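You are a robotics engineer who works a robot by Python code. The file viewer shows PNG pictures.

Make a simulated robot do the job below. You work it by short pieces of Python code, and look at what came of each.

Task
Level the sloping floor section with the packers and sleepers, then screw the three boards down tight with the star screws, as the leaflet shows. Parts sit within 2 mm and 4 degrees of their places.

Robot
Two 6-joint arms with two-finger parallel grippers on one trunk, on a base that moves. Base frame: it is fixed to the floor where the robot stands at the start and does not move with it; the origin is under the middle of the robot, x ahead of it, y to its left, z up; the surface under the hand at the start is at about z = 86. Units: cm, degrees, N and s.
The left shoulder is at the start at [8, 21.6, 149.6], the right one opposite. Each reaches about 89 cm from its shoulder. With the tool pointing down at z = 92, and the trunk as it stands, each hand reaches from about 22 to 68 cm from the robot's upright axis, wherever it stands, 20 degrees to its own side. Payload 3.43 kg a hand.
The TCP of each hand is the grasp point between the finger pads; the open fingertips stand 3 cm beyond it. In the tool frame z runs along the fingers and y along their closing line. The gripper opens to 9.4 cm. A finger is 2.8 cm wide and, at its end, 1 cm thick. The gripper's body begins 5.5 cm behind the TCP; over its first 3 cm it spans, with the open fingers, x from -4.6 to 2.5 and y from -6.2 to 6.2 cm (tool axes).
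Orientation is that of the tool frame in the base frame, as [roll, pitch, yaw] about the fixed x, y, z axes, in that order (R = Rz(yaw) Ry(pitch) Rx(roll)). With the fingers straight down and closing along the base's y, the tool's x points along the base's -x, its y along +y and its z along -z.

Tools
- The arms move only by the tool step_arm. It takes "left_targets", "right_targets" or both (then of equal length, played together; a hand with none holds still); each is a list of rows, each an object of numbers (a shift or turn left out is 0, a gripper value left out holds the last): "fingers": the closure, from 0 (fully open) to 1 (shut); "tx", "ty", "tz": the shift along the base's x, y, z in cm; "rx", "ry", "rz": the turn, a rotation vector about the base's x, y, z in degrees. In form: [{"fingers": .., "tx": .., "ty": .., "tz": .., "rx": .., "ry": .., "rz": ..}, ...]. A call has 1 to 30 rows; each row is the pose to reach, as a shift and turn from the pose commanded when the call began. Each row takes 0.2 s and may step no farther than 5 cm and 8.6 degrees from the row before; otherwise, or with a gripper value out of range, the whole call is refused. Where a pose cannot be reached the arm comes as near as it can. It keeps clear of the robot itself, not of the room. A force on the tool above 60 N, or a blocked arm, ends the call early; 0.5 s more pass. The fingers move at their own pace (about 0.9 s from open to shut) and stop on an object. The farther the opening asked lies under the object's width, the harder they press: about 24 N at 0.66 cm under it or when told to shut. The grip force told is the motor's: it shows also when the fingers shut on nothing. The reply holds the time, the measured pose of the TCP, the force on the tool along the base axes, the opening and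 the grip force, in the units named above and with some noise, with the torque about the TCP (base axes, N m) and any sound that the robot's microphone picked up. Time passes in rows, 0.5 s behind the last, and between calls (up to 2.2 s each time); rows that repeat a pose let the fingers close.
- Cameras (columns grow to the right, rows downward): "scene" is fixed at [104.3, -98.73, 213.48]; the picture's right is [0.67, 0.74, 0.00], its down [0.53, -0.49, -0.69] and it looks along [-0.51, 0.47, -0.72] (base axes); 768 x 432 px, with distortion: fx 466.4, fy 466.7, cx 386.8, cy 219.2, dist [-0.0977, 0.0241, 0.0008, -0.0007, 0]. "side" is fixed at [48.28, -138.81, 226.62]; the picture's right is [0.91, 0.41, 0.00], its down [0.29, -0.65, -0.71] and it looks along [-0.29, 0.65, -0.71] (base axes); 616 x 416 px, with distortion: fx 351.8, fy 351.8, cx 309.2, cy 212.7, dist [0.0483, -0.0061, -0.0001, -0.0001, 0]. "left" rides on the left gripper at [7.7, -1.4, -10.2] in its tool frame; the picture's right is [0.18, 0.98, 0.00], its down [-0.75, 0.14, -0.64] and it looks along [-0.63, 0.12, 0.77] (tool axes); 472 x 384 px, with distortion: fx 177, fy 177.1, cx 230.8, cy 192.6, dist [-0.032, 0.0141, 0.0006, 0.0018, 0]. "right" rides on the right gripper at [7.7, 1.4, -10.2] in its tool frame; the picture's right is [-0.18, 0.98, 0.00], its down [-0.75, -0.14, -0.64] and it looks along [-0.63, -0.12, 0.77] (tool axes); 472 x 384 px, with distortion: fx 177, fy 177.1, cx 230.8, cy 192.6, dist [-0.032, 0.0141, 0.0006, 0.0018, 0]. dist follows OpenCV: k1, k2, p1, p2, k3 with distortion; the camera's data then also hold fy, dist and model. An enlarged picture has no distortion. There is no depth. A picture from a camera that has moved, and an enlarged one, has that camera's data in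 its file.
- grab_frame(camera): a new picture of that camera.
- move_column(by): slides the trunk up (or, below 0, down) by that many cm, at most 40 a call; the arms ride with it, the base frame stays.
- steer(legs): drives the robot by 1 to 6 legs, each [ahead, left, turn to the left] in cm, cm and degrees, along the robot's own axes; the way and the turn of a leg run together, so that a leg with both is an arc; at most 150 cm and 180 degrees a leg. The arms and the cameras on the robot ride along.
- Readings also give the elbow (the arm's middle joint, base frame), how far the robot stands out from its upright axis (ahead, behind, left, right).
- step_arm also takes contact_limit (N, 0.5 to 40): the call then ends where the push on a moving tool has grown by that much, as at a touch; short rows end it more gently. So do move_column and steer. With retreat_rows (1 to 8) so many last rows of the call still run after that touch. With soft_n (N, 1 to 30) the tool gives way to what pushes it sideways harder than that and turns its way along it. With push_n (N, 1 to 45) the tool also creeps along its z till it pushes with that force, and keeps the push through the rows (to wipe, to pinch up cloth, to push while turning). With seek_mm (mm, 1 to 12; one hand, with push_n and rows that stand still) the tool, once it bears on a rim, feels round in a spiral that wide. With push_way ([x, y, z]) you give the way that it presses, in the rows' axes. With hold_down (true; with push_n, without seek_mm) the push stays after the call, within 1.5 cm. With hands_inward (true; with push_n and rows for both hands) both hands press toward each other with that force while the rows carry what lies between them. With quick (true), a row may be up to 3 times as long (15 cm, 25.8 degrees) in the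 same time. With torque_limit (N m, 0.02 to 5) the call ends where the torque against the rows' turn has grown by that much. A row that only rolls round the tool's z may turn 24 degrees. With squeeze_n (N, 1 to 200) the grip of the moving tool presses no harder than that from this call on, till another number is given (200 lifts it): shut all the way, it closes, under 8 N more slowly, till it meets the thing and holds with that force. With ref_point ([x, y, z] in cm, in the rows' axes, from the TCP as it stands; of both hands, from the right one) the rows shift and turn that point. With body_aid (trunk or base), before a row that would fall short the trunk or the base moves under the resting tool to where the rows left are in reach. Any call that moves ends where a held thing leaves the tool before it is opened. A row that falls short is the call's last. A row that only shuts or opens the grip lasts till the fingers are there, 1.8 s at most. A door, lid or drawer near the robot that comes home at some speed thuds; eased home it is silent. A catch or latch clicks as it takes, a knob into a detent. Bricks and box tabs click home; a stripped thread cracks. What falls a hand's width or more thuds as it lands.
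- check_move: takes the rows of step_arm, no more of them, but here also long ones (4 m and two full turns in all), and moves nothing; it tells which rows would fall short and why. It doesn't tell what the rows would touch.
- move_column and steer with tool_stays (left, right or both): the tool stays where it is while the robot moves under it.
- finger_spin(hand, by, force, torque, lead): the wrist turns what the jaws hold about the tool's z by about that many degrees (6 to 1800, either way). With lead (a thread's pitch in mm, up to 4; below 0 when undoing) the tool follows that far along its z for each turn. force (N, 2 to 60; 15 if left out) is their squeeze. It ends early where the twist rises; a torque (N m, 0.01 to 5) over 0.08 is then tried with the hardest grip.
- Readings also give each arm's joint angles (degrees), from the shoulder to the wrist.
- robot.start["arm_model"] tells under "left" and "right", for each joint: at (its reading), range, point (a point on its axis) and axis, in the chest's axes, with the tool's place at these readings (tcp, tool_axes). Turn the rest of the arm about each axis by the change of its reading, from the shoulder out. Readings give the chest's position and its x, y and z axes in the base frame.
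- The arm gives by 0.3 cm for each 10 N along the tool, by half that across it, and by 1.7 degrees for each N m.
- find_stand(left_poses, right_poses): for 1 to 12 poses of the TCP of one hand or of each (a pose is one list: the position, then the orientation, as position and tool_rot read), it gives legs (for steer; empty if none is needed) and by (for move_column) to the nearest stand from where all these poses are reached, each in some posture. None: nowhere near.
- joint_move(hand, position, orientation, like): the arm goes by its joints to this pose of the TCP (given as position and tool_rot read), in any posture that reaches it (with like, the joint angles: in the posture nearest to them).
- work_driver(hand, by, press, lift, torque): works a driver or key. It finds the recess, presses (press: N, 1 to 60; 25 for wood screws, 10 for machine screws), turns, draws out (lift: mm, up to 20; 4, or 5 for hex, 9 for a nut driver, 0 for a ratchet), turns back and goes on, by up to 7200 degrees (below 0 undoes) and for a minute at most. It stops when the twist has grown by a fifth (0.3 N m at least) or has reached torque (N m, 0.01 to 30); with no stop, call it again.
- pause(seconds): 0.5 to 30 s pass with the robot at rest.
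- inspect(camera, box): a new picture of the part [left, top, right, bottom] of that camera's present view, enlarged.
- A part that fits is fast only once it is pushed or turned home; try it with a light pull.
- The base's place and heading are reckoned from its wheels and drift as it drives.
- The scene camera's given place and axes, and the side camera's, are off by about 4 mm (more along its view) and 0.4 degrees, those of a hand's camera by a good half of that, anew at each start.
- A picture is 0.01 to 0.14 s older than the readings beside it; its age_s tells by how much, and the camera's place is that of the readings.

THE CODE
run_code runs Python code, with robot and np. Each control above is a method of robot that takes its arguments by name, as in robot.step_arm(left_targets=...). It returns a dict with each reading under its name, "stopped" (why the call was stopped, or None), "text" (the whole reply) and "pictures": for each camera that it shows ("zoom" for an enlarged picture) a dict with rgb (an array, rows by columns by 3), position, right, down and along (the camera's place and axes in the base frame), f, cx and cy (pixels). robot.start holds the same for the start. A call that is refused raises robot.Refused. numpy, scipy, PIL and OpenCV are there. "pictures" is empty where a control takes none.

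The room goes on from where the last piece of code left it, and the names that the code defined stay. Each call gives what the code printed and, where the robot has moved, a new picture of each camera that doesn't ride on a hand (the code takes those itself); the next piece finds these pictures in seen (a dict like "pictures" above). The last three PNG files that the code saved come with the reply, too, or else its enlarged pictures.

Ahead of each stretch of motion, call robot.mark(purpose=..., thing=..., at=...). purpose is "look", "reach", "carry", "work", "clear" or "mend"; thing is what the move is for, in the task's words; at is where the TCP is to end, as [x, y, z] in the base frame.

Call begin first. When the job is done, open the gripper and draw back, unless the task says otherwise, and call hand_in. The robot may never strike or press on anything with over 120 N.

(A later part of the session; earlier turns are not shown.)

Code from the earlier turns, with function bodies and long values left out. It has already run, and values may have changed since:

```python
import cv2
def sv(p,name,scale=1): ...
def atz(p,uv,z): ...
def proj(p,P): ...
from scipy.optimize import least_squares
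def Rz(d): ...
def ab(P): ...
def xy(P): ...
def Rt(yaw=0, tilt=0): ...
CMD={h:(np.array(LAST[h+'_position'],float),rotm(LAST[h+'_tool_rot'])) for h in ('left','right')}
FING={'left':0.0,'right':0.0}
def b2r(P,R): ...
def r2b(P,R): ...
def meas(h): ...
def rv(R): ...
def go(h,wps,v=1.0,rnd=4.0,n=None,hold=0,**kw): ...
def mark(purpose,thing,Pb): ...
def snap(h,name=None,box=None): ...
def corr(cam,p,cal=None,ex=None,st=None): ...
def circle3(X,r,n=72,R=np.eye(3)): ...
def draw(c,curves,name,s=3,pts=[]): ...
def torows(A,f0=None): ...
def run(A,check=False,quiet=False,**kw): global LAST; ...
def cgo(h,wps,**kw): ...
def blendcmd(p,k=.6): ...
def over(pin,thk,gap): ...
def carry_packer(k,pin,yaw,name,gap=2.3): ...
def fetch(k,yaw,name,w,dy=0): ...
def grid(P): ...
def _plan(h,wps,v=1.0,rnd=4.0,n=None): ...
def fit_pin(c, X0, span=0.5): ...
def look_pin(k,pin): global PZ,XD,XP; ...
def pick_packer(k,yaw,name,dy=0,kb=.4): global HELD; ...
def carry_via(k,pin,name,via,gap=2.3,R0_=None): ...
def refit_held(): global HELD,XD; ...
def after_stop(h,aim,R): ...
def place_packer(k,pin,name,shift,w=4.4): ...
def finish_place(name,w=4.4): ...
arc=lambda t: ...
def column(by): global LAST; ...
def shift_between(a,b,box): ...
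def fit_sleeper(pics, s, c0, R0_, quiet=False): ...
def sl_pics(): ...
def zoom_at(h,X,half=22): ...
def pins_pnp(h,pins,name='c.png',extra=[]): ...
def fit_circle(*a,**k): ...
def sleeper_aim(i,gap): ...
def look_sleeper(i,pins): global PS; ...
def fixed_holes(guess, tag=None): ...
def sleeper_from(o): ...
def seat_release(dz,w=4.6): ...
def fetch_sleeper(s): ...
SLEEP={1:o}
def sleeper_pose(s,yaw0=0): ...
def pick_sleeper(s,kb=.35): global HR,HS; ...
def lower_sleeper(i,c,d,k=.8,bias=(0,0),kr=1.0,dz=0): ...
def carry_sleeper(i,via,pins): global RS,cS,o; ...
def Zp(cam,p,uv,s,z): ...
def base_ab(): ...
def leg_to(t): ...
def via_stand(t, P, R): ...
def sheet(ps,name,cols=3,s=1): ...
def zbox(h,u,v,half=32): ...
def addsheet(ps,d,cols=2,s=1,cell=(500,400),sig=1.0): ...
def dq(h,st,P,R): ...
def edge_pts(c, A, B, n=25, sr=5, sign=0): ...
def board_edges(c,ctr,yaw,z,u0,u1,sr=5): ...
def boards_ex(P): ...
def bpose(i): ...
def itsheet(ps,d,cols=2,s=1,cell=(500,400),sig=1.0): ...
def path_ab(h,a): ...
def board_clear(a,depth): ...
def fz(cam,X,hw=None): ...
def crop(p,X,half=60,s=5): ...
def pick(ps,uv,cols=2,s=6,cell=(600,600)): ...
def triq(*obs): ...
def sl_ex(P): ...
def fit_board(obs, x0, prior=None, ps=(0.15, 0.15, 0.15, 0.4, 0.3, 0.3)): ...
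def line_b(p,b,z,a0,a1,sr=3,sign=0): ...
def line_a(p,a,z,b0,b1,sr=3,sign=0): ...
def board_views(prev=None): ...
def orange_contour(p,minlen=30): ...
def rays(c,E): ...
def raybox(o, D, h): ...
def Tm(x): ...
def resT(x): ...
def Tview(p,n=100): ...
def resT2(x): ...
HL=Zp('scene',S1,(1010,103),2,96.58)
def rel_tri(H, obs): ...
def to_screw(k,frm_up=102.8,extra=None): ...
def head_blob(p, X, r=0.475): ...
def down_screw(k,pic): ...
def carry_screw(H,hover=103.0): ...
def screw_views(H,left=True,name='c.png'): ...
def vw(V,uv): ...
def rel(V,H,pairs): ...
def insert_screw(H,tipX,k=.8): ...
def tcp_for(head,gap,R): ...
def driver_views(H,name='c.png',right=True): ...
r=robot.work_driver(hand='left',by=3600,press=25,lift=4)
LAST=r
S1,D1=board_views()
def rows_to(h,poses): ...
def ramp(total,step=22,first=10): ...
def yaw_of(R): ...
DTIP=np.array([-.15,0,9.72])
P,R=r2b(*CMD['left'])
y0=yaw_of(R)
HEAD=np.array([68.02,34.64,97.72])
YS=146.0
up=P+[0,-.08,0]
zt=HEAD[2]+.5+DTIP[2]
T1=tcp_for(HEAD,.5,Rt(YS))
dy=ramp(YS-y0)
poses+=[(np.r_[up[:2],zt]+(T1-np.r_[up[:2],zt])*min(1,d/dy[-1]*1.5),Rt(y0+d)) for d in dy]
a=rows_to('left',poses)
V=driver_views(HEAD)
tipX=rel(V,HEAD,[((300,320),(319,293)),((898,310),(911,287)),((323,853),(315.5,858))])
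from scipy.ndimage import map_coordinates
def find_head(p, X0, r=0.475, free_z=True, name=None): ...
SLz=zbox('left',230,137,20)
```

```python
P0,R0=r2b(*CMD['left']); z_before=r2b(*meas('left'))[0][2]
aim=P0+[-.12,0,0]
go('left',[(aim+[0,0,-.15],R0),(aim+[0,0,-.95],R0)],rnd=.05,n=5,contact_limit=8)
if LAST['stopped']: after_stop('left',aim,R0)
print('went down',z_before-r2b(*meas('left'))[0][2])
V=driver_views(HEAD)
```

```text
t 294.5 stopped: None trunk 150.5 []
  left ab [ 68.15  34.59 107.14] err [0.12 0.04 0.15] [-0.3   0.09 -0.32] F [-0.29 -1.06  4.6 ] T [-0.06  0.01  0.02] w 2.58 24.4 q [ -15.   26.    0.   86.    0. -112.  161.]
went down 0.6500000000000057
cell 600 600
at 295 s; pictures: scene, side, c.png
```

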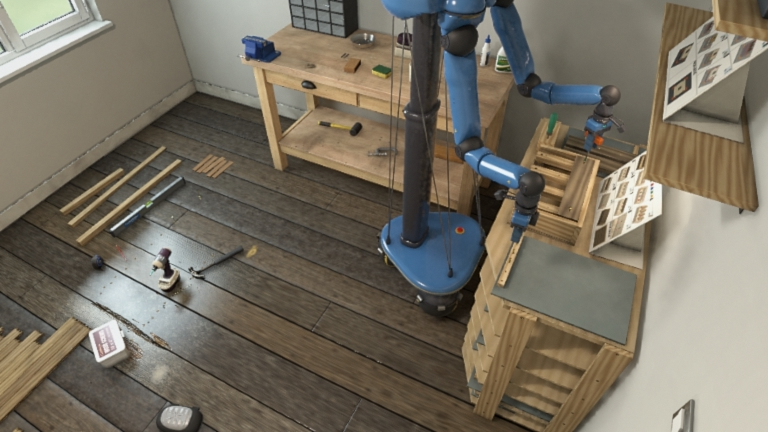

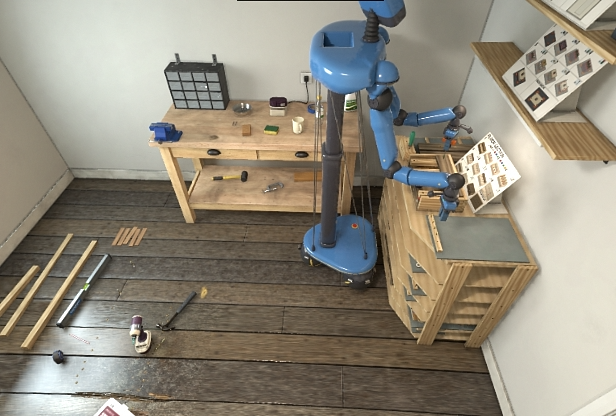

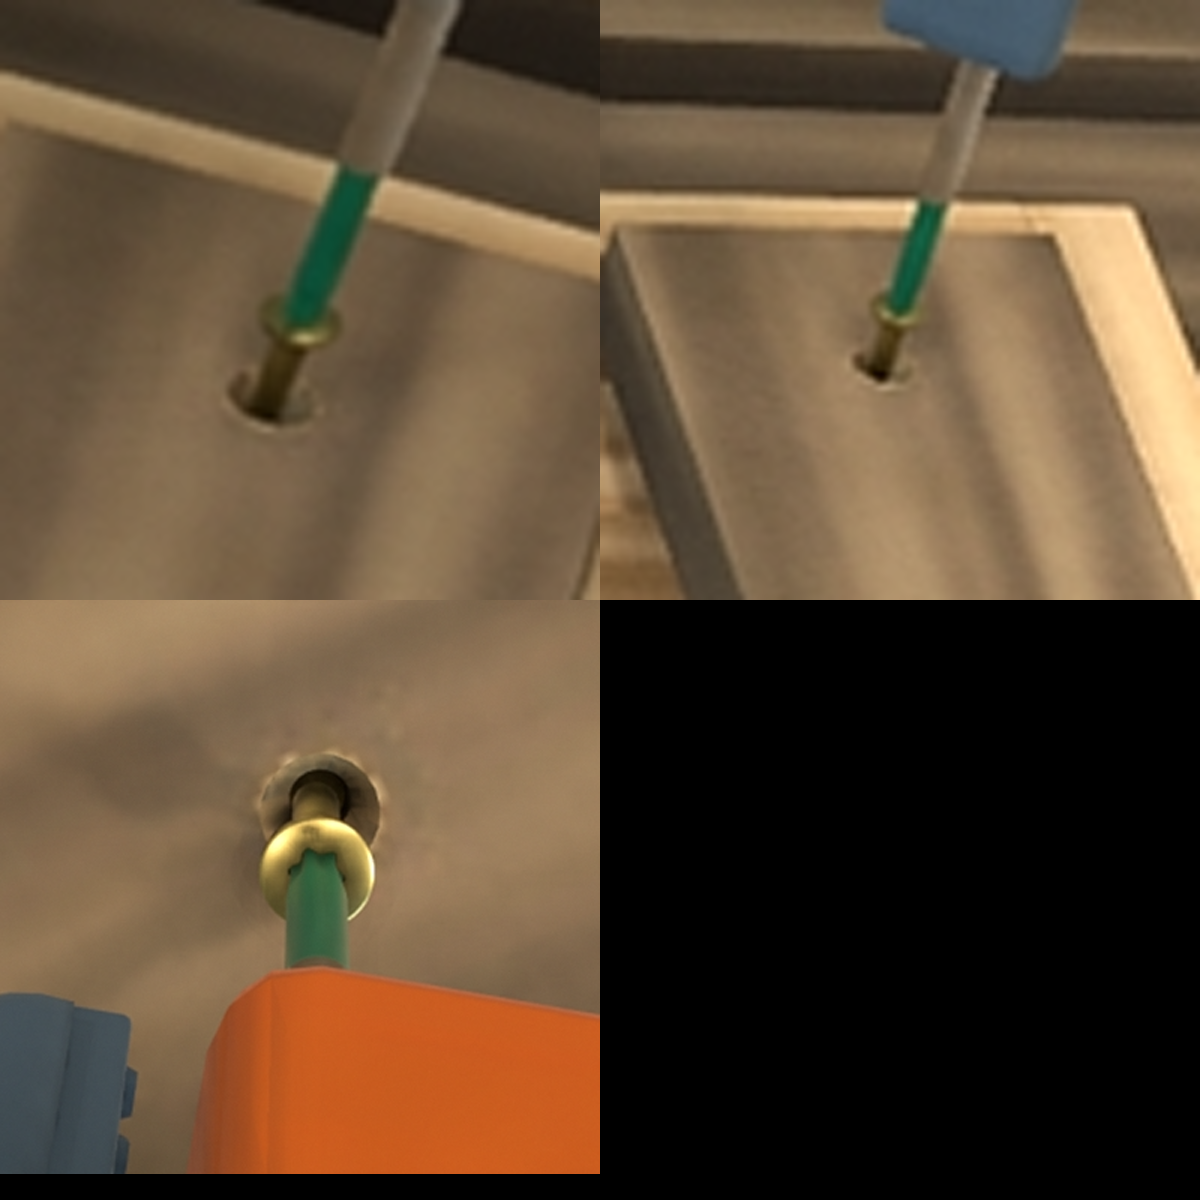

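```python
def turn(deg,press=25,tl=None,step=20,first=8):
    P0,R0=r2b(*CMD['left']); y0=yaw_of(R0); tip=P0+R0@DTIP
    dy=np.r_[0,ramp(-deg,step,first)]
    poses=[(tip-Rz(d)@R0@DTIP,Rz(d)@R0) for d in dy]
    z0=r2b(*meas('left'))[0][2]; q0=LAST['left_joint angles'][6]
    kw=dict(push_n=press); 
    if tl: kw['torque_limit']=tl
    r=run({'left':rows_to('left',poses)},**kw)
    P,R=r2b(*meas('left')); done=q0-r['left_joint angles'][6]
    Rn=Rz(-done)@R0 if r['stopped'] else poses[-1][1]; Pn=tip-Rn@DTIP
    CMD['left']=b2r(np.r_[Pn[:2],P[2]],Rn); print('turned',round(done,1),'sank',round(z0-P[2],2),'lat err',(P-Pn)[:2])
    return done
mark('work','star screw',(68.1,34.6,106.9))
turn(304,25,1.0)
V=driver_views(HEAD)
```

```text
t 298.8 stopped: None trunk 150.43 []
  left ab [ 68.17  34.71 107.05] err [0. 0. 0.] [0. 0. 0.] F [-2.45 -0.25 23.1 ] T [-0.07  0.2   0.18] w 2.58 23.9 q [ -14.   26.    0.   85.    0. -111. -143.]
turned 303.6 sank 0.09 lat err [0.13 0.02]
cell 600 600
at 299 s; pictures: scene, side, c.png
```

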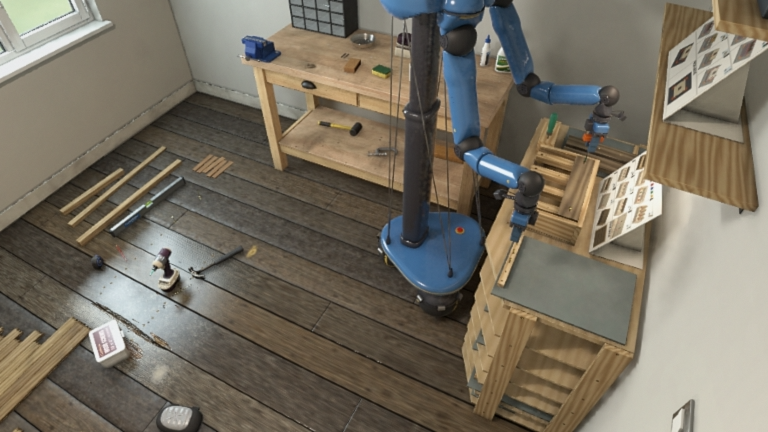

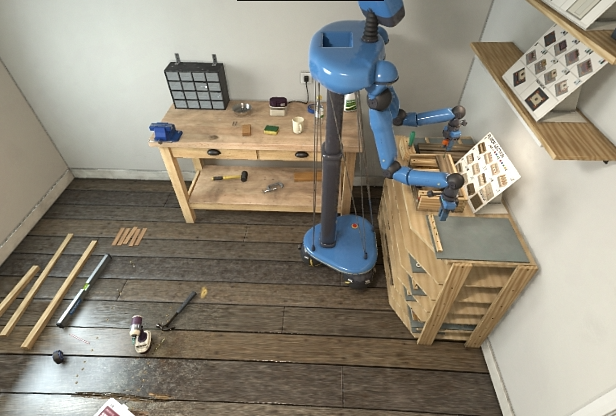

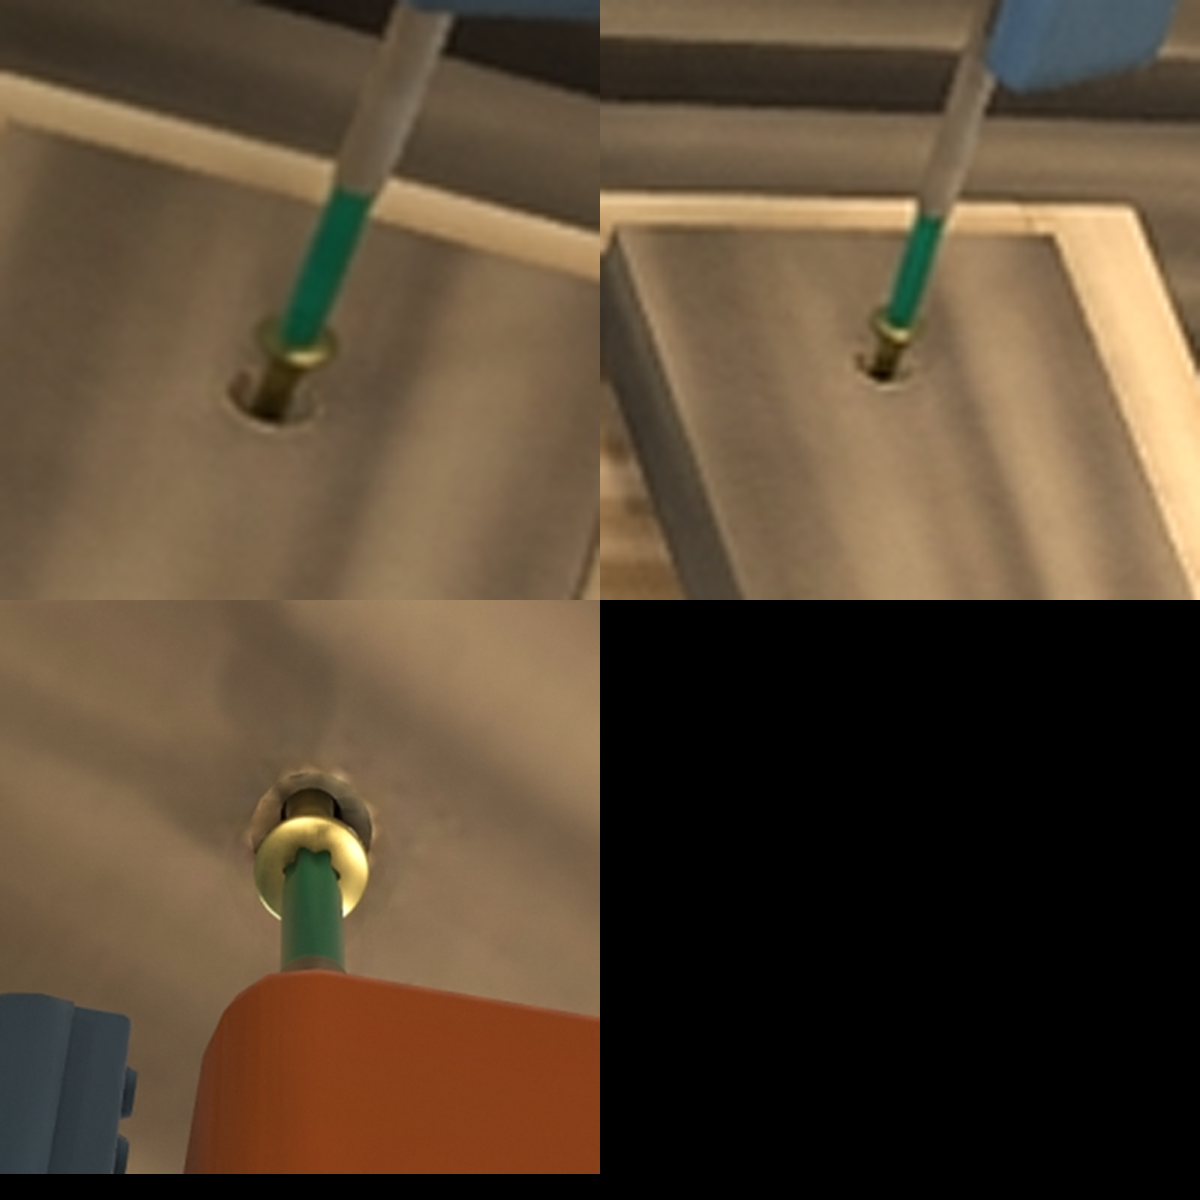

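```python
g=robot.grab_frame(camera='left'); print([k for k in g.keys()]); print(g['text'][:900])
print(LAST['text'][-500:])
HD=rel(V,np.array([68.1,34.62,96.58]),[((273,401),(296,341)),((884,368),(896,327)),((313,829),(311,868))])
```

```text
['stopped', 'text', 'taken', 'pictures']
taken
0.7]
right_ft_torque: [-0.02, 0.01, -0.02]
right_grip_width: 2.02
right_grip_force: 0.0
right_joint angles: [36.2, 14.5, 0.0, 97.1, -0.1, -111.6, -36.8]
right_elbow: [28.69, 7.71, 116.37]
left joints allow a turn about the tool's z of: [30.0, -310.0]
trunk travel left (down, up): [-83.6, 0.4]
robot x, y, heading: [1.19, 28.47, 20.6]
stands out: [65.5, 40.8, 34.8, 52.7]
chest position: [1.14, 28.37, 150.43]
chest axes: [[0.9358, 0.3526, 0.0026], [-0.3526, 0.9358, 0.0005], [-0.0023, -0.0014, 1.0]]
scene hole seen at [68.11 34.66]; side hole seen at [68.13 34.69]; left hole seen at [68.03 34.52]; 
tip-hole [-0.01  0.02  0.86] res [-0.1  0.1  0.1 -0.2 -0.  -0. ]
at 299 s; pictures: none, as the robot has not moved
```

```python
def back(deg,lift=1.35,shift=(0,0)):
    P0,R0=r2b(*CMD['left']); tip=P0+R0@DTIP
    poses=[(P0+[0,0,lift*.55],R0),(P0+[0,0,lift],R0)]
    dy=ramp(deg,23.5,10)
    poses+=[(tip+[0,0,lift]+np.r_[shift,0]*d/deg-Rz(d)@R0@DTIP,Rz(d)@R0) for d in dy]
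    return run({'left':rows_to('left',poses)})
back(302)
HEAD=np.array([68.09,34.64,97.44])
V=driver_views(HEAD)
SLz=zbox('left',230,137,20); print(find_head(SLz,HEAD))
```

```text
t 302.6 stopped: None trunk 150.45 []
  left ab [ 68.19  34.58 107.13] err [ 0.17  0.02 -1.27] [-0.52  0.13  0.08] F [-0.53 -1.4   5.5 ] T [-0.11  0.06 -0.1 ] w 2.58 23.9 q [ -14.   26.    0.   86.    0. -112.  159.]
cell 600 600
(array([67.89, 34.64, 97.44]), np.float64(0.4739410443188837), array([244.73, 185.83]), 42, np.float32(33.8))
at 303 s; pictures: scene, side, c.png
```

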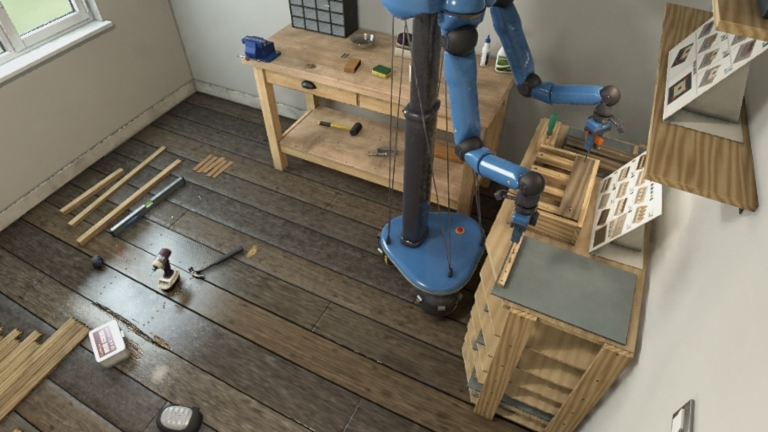

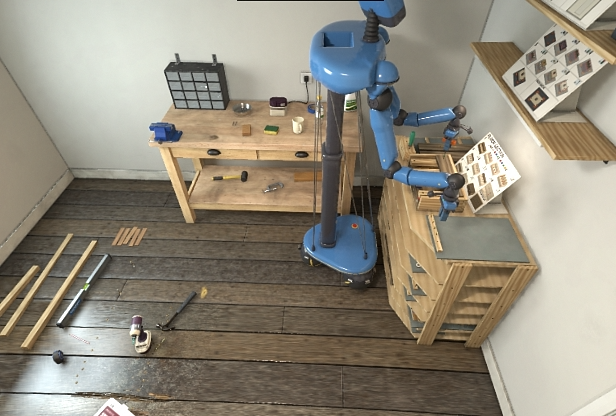

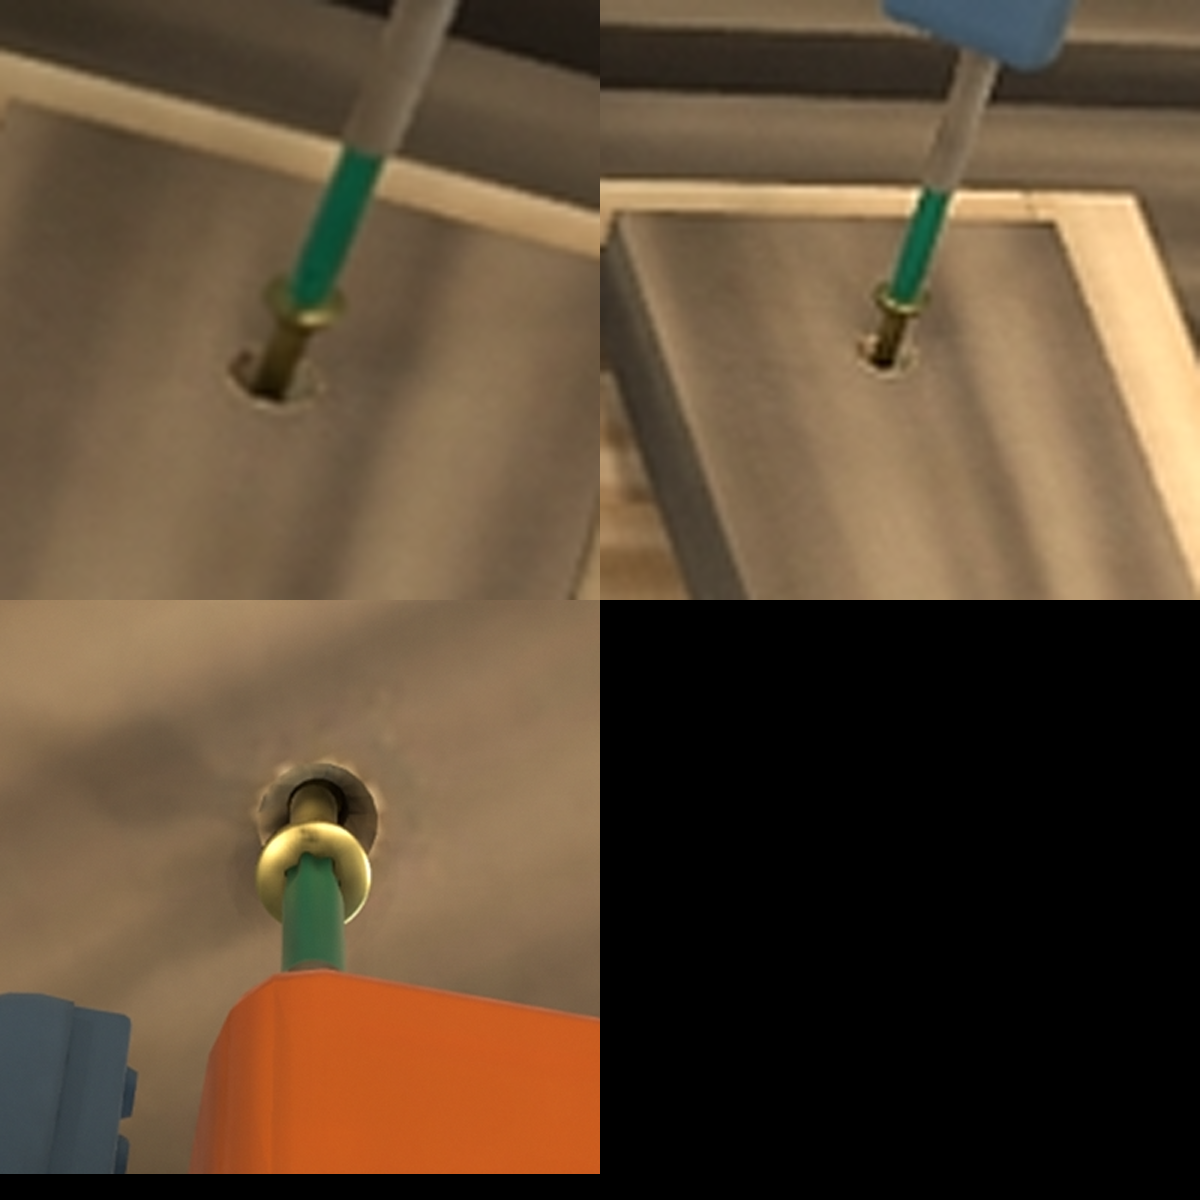

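```python
KZ=16.5; PITCH=.33
P0,R0=r2b(*CMD['left']); CMD['left']=b2r(np.r_[P0[:2],107.13-5.5/KZ],R0)
def turn(deg,press=22,tl=None,step=21,first=8,feed=True):
    P0,R0=r2b(*CMD['left']); tip=P0+R0@DTIP; F0=LAST['left_ft_force'][2]+.6; dz=(press-F0)/KZ
    dy=ramp(-deg,step,first); n=len(dy)
    poses=[(P0-[0,0,dz*.7],R0)] if dz>.3 else []
    poses+=[(tip-Rz(d)@R0@DTIP-[0,0,dz-(PITCH*d/360 if feed else 0)],Rz(d)@R0) for d in dy]
    q0=LAST['left_joint angles'][6]
    r=run({'left':rows_to('left',poses)},**({'torque_limit':tl} if tl else {}))
    done=q0-r['left_joint angles'][6]
    if r['stopped']:
        Rn=Rz(-done)@R0; CMD['left']=b2r(tip-Rn@DTIP-[0,0,dz+(PITCH*done/360 if feed else 0)],Rn)
    print('turned',round(done,1),'twist',r['left_ft_torque'][2],'push',r['left_ft_force'][2]); return done
mark('work','star screw',(68.1,34.6,106.9))
turn(304,22,.8)
SLz=zbox('left',230,137,20); sv(SLz,'a.png',1)
P0,R0=r2b(*CMD['left']); lift=(LAST['left_ft_force'][2]+.6)/KZ+.25+.45; print('lift',lift)
run({'left':rows_to('left',[(P0+[0,0,lift*.55],R0),(P0+[0,0,lift],R0)])})
V=driver_views(HEAD)
```

```text
t 306.6 stopped: None trunk 150.42 []
  left ab [ 68.04  34.65 107.  ] err [-0.   -0.05  1.45] [-0.32 -0.87  0.88] F [ 0.77 -0.5  20.8 ] T [-0.1  -0.03  0.2 ] w 2.58 24.2 q [ -14.   25.    0.   86.    0. -110. -144.]
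turned 303.4 twist 0.2 push 20.8
lift 1.996969696969697
t 307.5 stopped: None trunk 150.45 []
  left ab [ 68.06  34.82 107.8 ] err [0.02 0.13 0.25] [-0.15 -0.16  0.08] F [-0.2   0.61  0.  ] T [ 0.02 -0.02  0.  ] w 2.58 23.3 q [ -14.   26.    0.   87.    0. -113. -145.]
cell 600 600
at 307 s; pictures: scene, side, a.png, c.png
```

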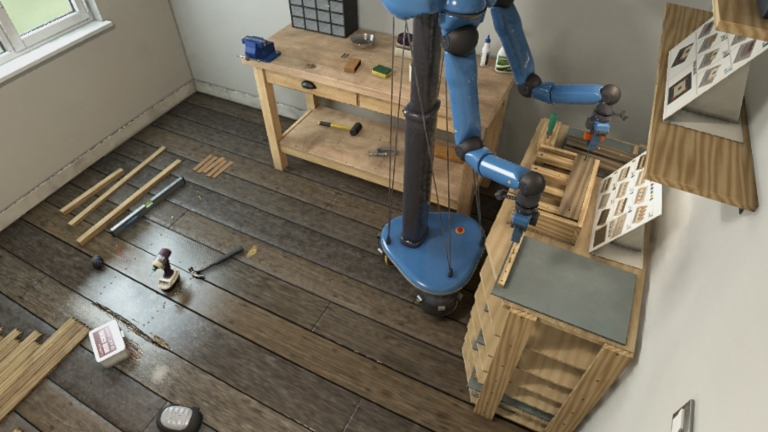

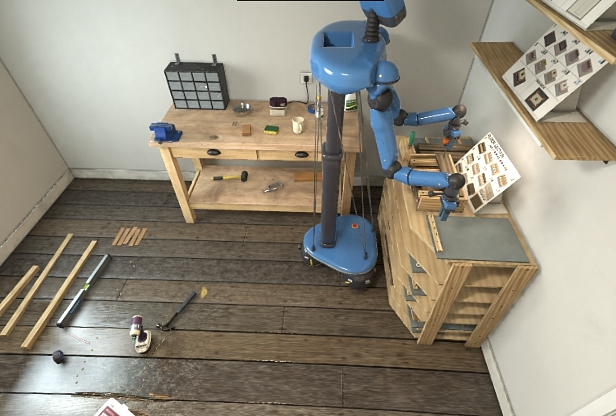

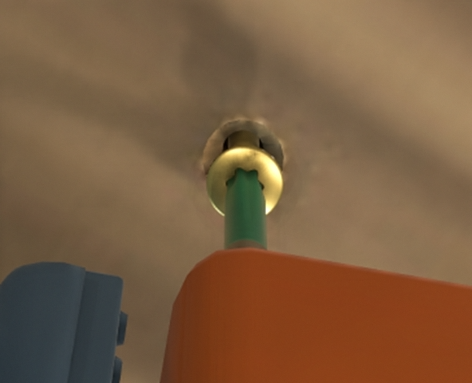

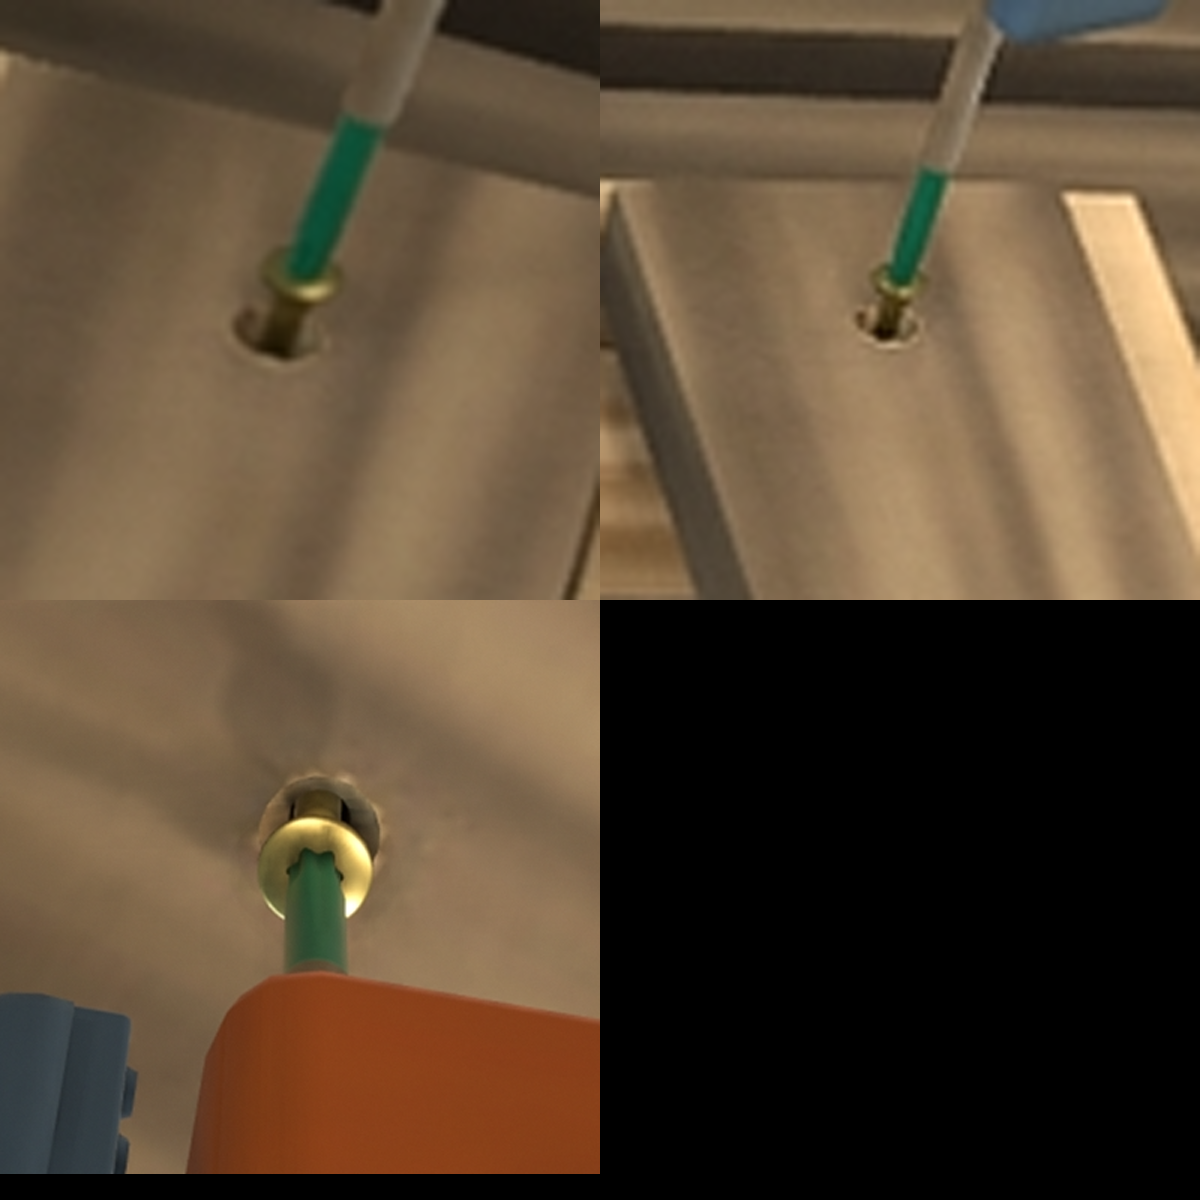

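```python
S2=fz('scene',(62,28,96)); D2=fz('side',(62,28,96)); sv(S2,'a.png',2); sv(D2,'b.png',2)
p=snap('left'); sv(p,'c.png',2.5)
print(LAST['text'][:300])
```

```text
clock: 307.5
left_position: [50.91, 56.79, 107.8]
left_tool_rot: [179.8, -0.1, 41.1]
left_ft_force: [-0.4, 0.5, 0.0]
left_ft_torque: [0.03, -0.01, 0.0]
left_grip_width: 2.58
left_grip_force: 23.3
left_joint angles: [-14.5, 26.0, 0.0, 86.8, 0.1, -112.6, -145.0]
left_elbow: [20.5, 53.78, 119.45]
right
at 307 s; pictures: a.png, b.png, c.png
```

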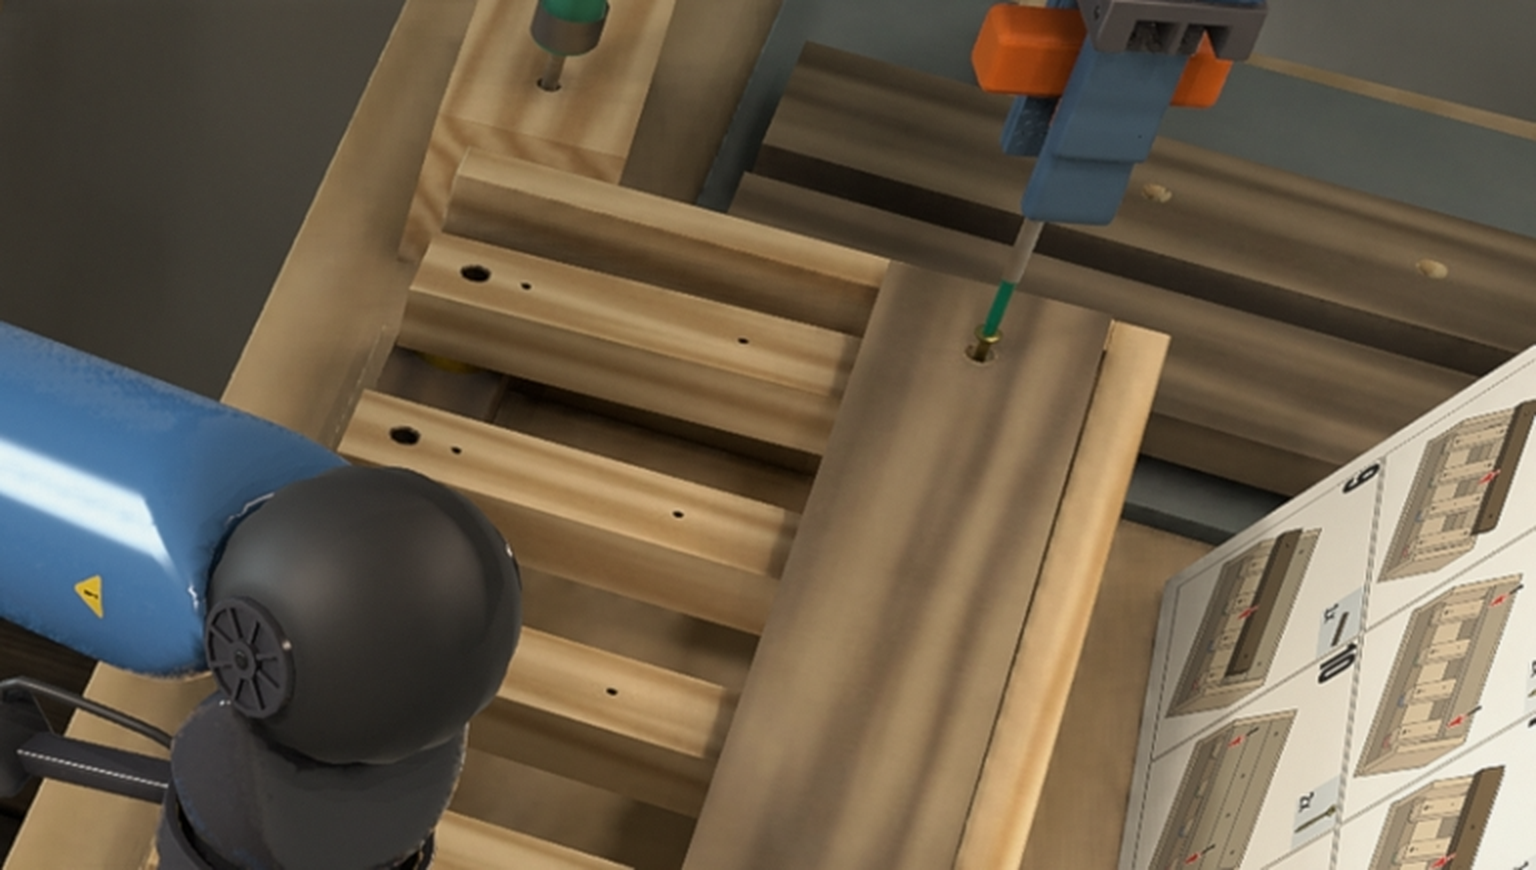

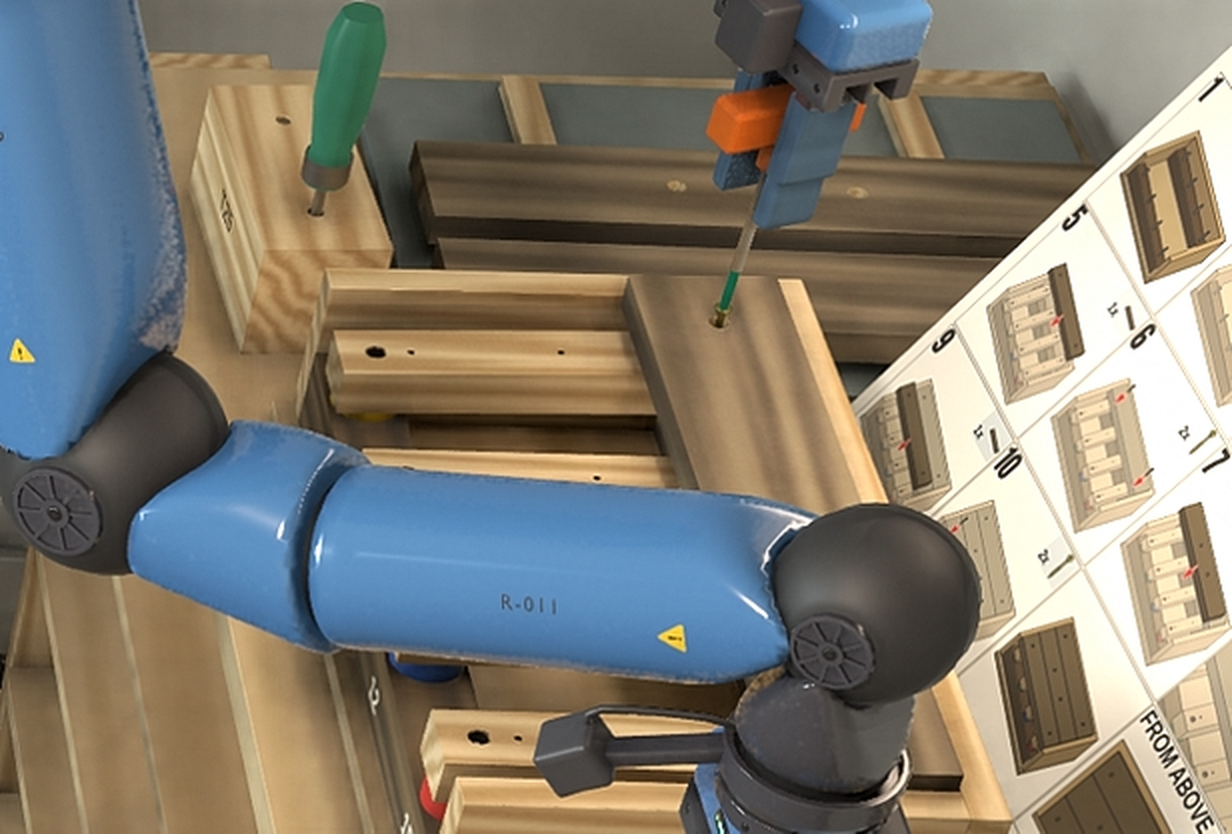

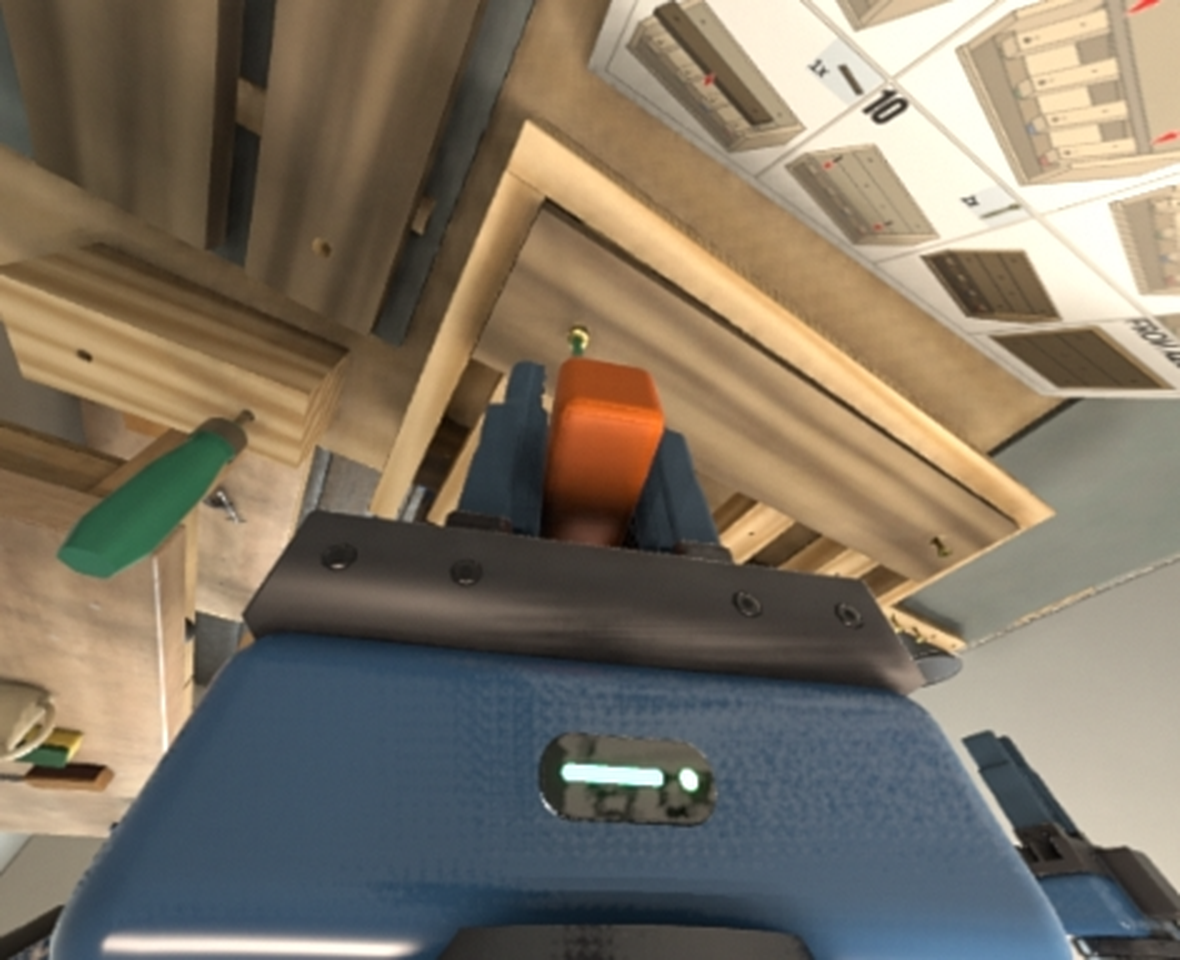

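```python
def sleeper_check(i=1):
    g={'Z2':SLEEP[i]['Z2'].copy(),'Z3':SLEEP[i].get('Z3',np.array([60.6,4.57,94.78])).copy()}
    return fixed_holes(g)
sleeper_check(1)
mark('mend','back board',(68.05,34.7,106.8))
P0,R0=r2b(*CMD['left'])
go('left',[(np.r_[P0[:2],106.3],R0)],n=5,contact_limit=12)
if LAST['stopped']: after_stop('left',P0,R0)
sleeper_check(1)
V=driver_views(HEAD)
```

```text
Z2 [52.87 34.58 94.91] [0.0, 0.0] guess [52.92 34.47 94.8 ]
Z3 one view [60.47 35.08 94.79] guess [60.52 34.54 94.79]
t 308.7 stopped: None trunk 150.47 []
  left ab [ 68.15  34.69 106.88] err [ 0.11 -0.    0.58] [-0.22  0.03  0.08] F [-0.93 -1.04  7.  ] T [-0.07  0.15  0.09] w 2.58 24.6 q [ -14.   26.    0.   85.    0. -111. -145.]
Z2 [52.87 34.61 94.78] [0.0, 0.0] guess [52.92 34.47 94.8 ]
Z3 [60.48 34.65 94.77] [0.01, 0.01] guess [60.52 34.54 94.79]
cell 600 600
at 309 s; pictures: scene, side, c.png
```

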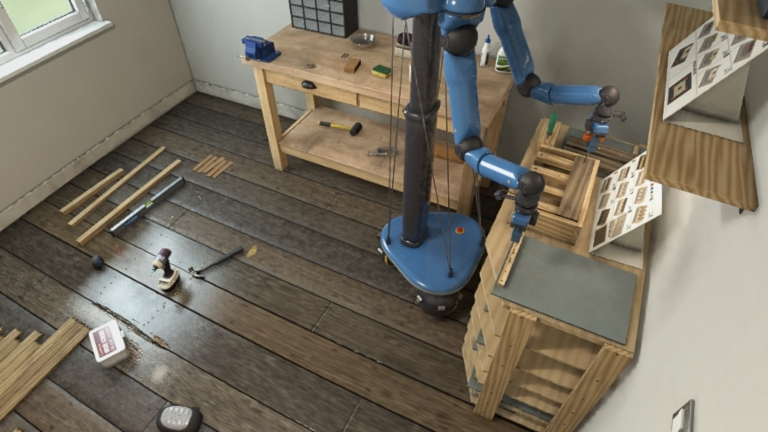

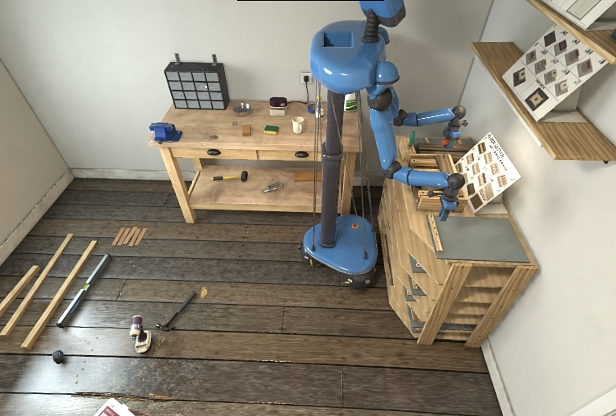

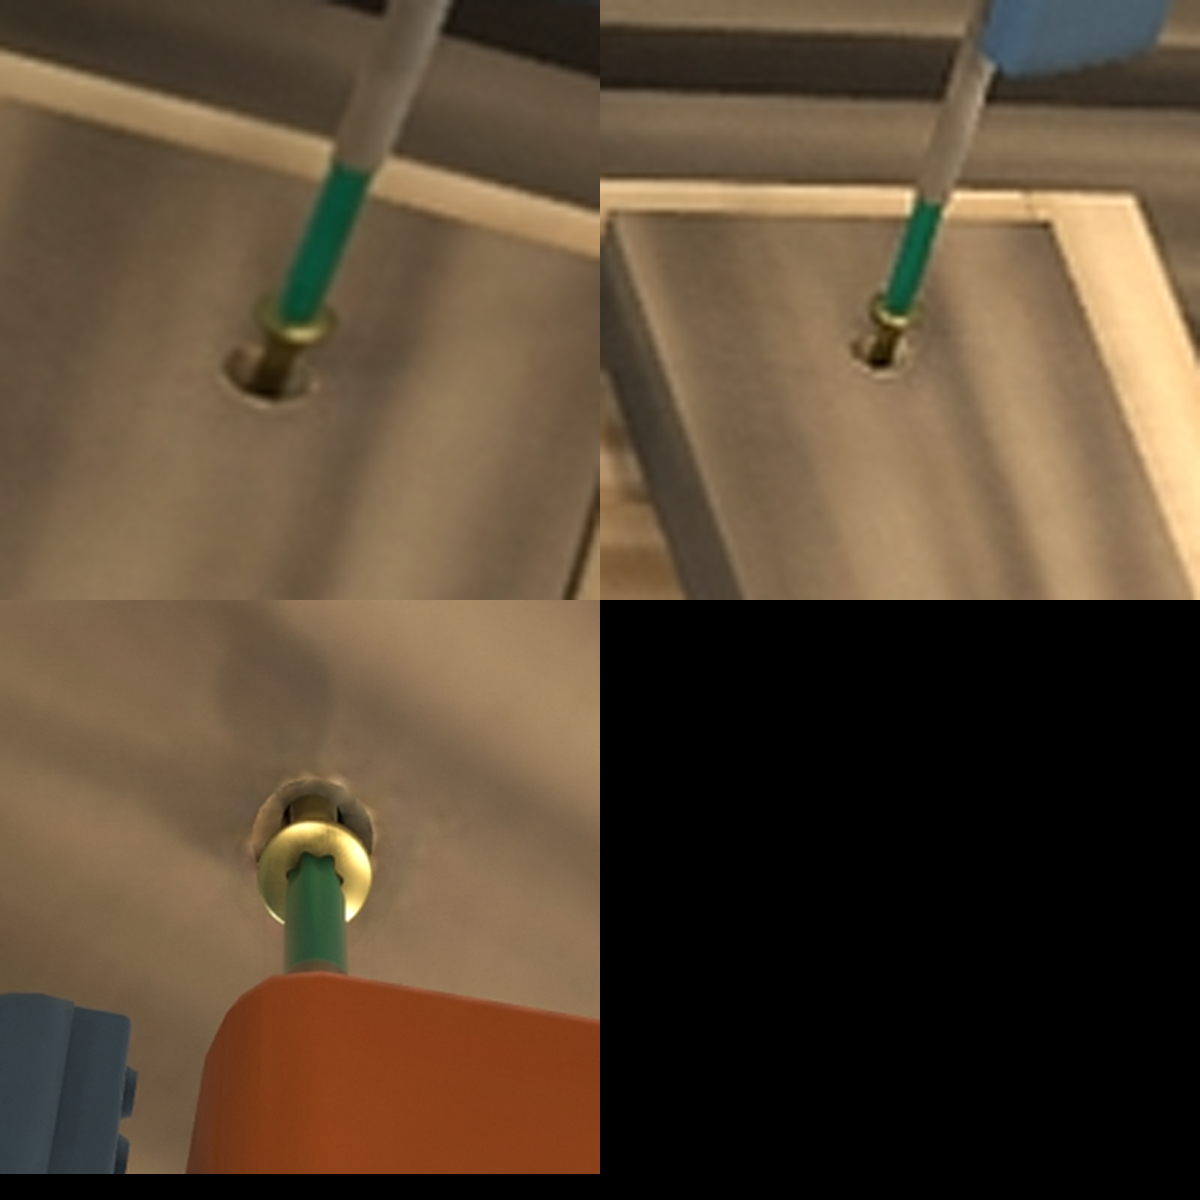

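```python
def pose_about_tip(P0,R0,d,dz=0,sh=(0,0)):
    tip=P0+R0@DTIP; Rn=Rz(d)@R0; return (tip-Rn@DTIP+[sh[0],sh[1],dz],Rn)
P0,R0=r2b(*CMD['left'])
mark('work','star screw',(68.05,34.7,107.5))
ps=[pose_about_tip(P0,R0,3,.15),pose_about_tip(P0,R0,3,.45)]
run({'left':rows_to('left',ps+ps[-1:])})
print(LAST['left_ft_torque'],LAST.get('left_mean force'))
SLz=zbox('left',230,137,20); sv(SLz['rgb'][110:230,180:320],'b.png',6)
```

```text
t 309.4 stopped: None trunk 150.53 []
  left ab [ 68.19  34.81 107.05] err [0.15 0.11 0.3 ] [-0.51  0.44 -0.02] F [-0.56 -0.64 -1.1 ] T [-0.15  0.13 -0.01] w 2.58 24.2 q [ -14.   26.    0.   86.    1. -111. -142.]
[-0.19, 0.07, -0.01] None
at 309 s; pictures: scene, side, b.png
```

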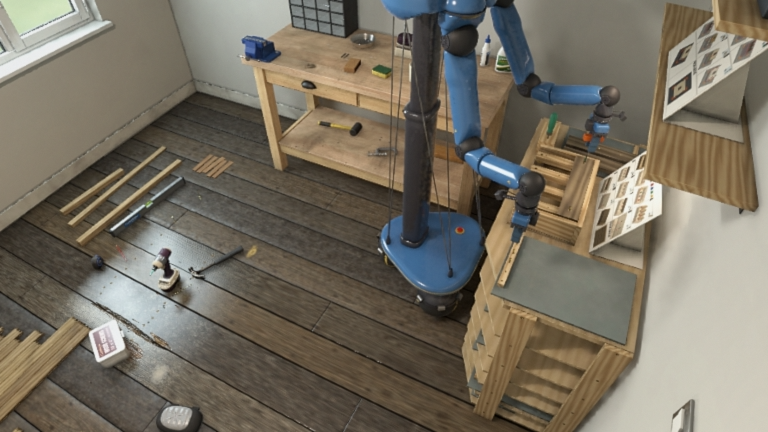

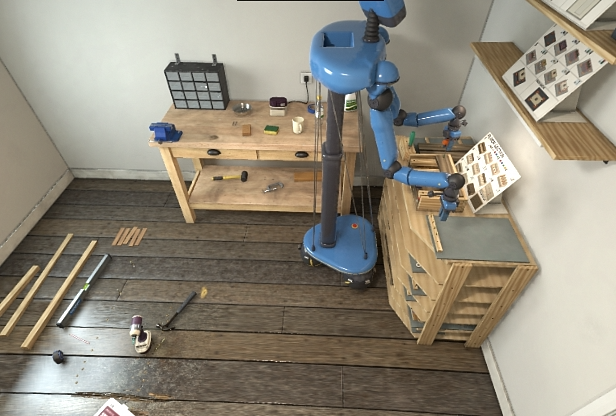

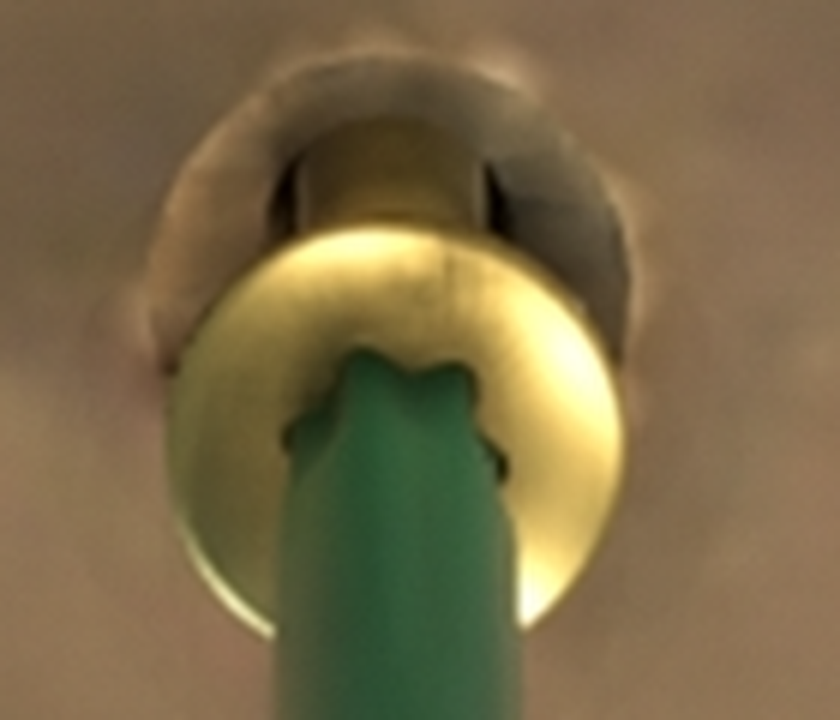

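```python
P0,R0=r2b(*CMD['left'])
ps=[(P0+[-.1,-.1,0],R0),(P0+[-.1,-.1,.25],R0),(P0+[-.1,-.1,.55],R0)]
run({'left':rows_to('left',ps)})
V=driver_views(HEAD)
```

```text
t 310.2 stopped: None trunk 150.54 []
  left ab [ 68.02  34.66 107.46] err [0.09 0.06 0.16] [-0.08  0.18 -0.02] F [ 0.08 -1.21 -1.  ] T [-0.04 -0.   -0.02] w 2.58 23.6 q [ -15.   26.    0.   86.    0. -112. -142.]
cell 600 600
at 310 s; pictures: scene, side, c.png
```

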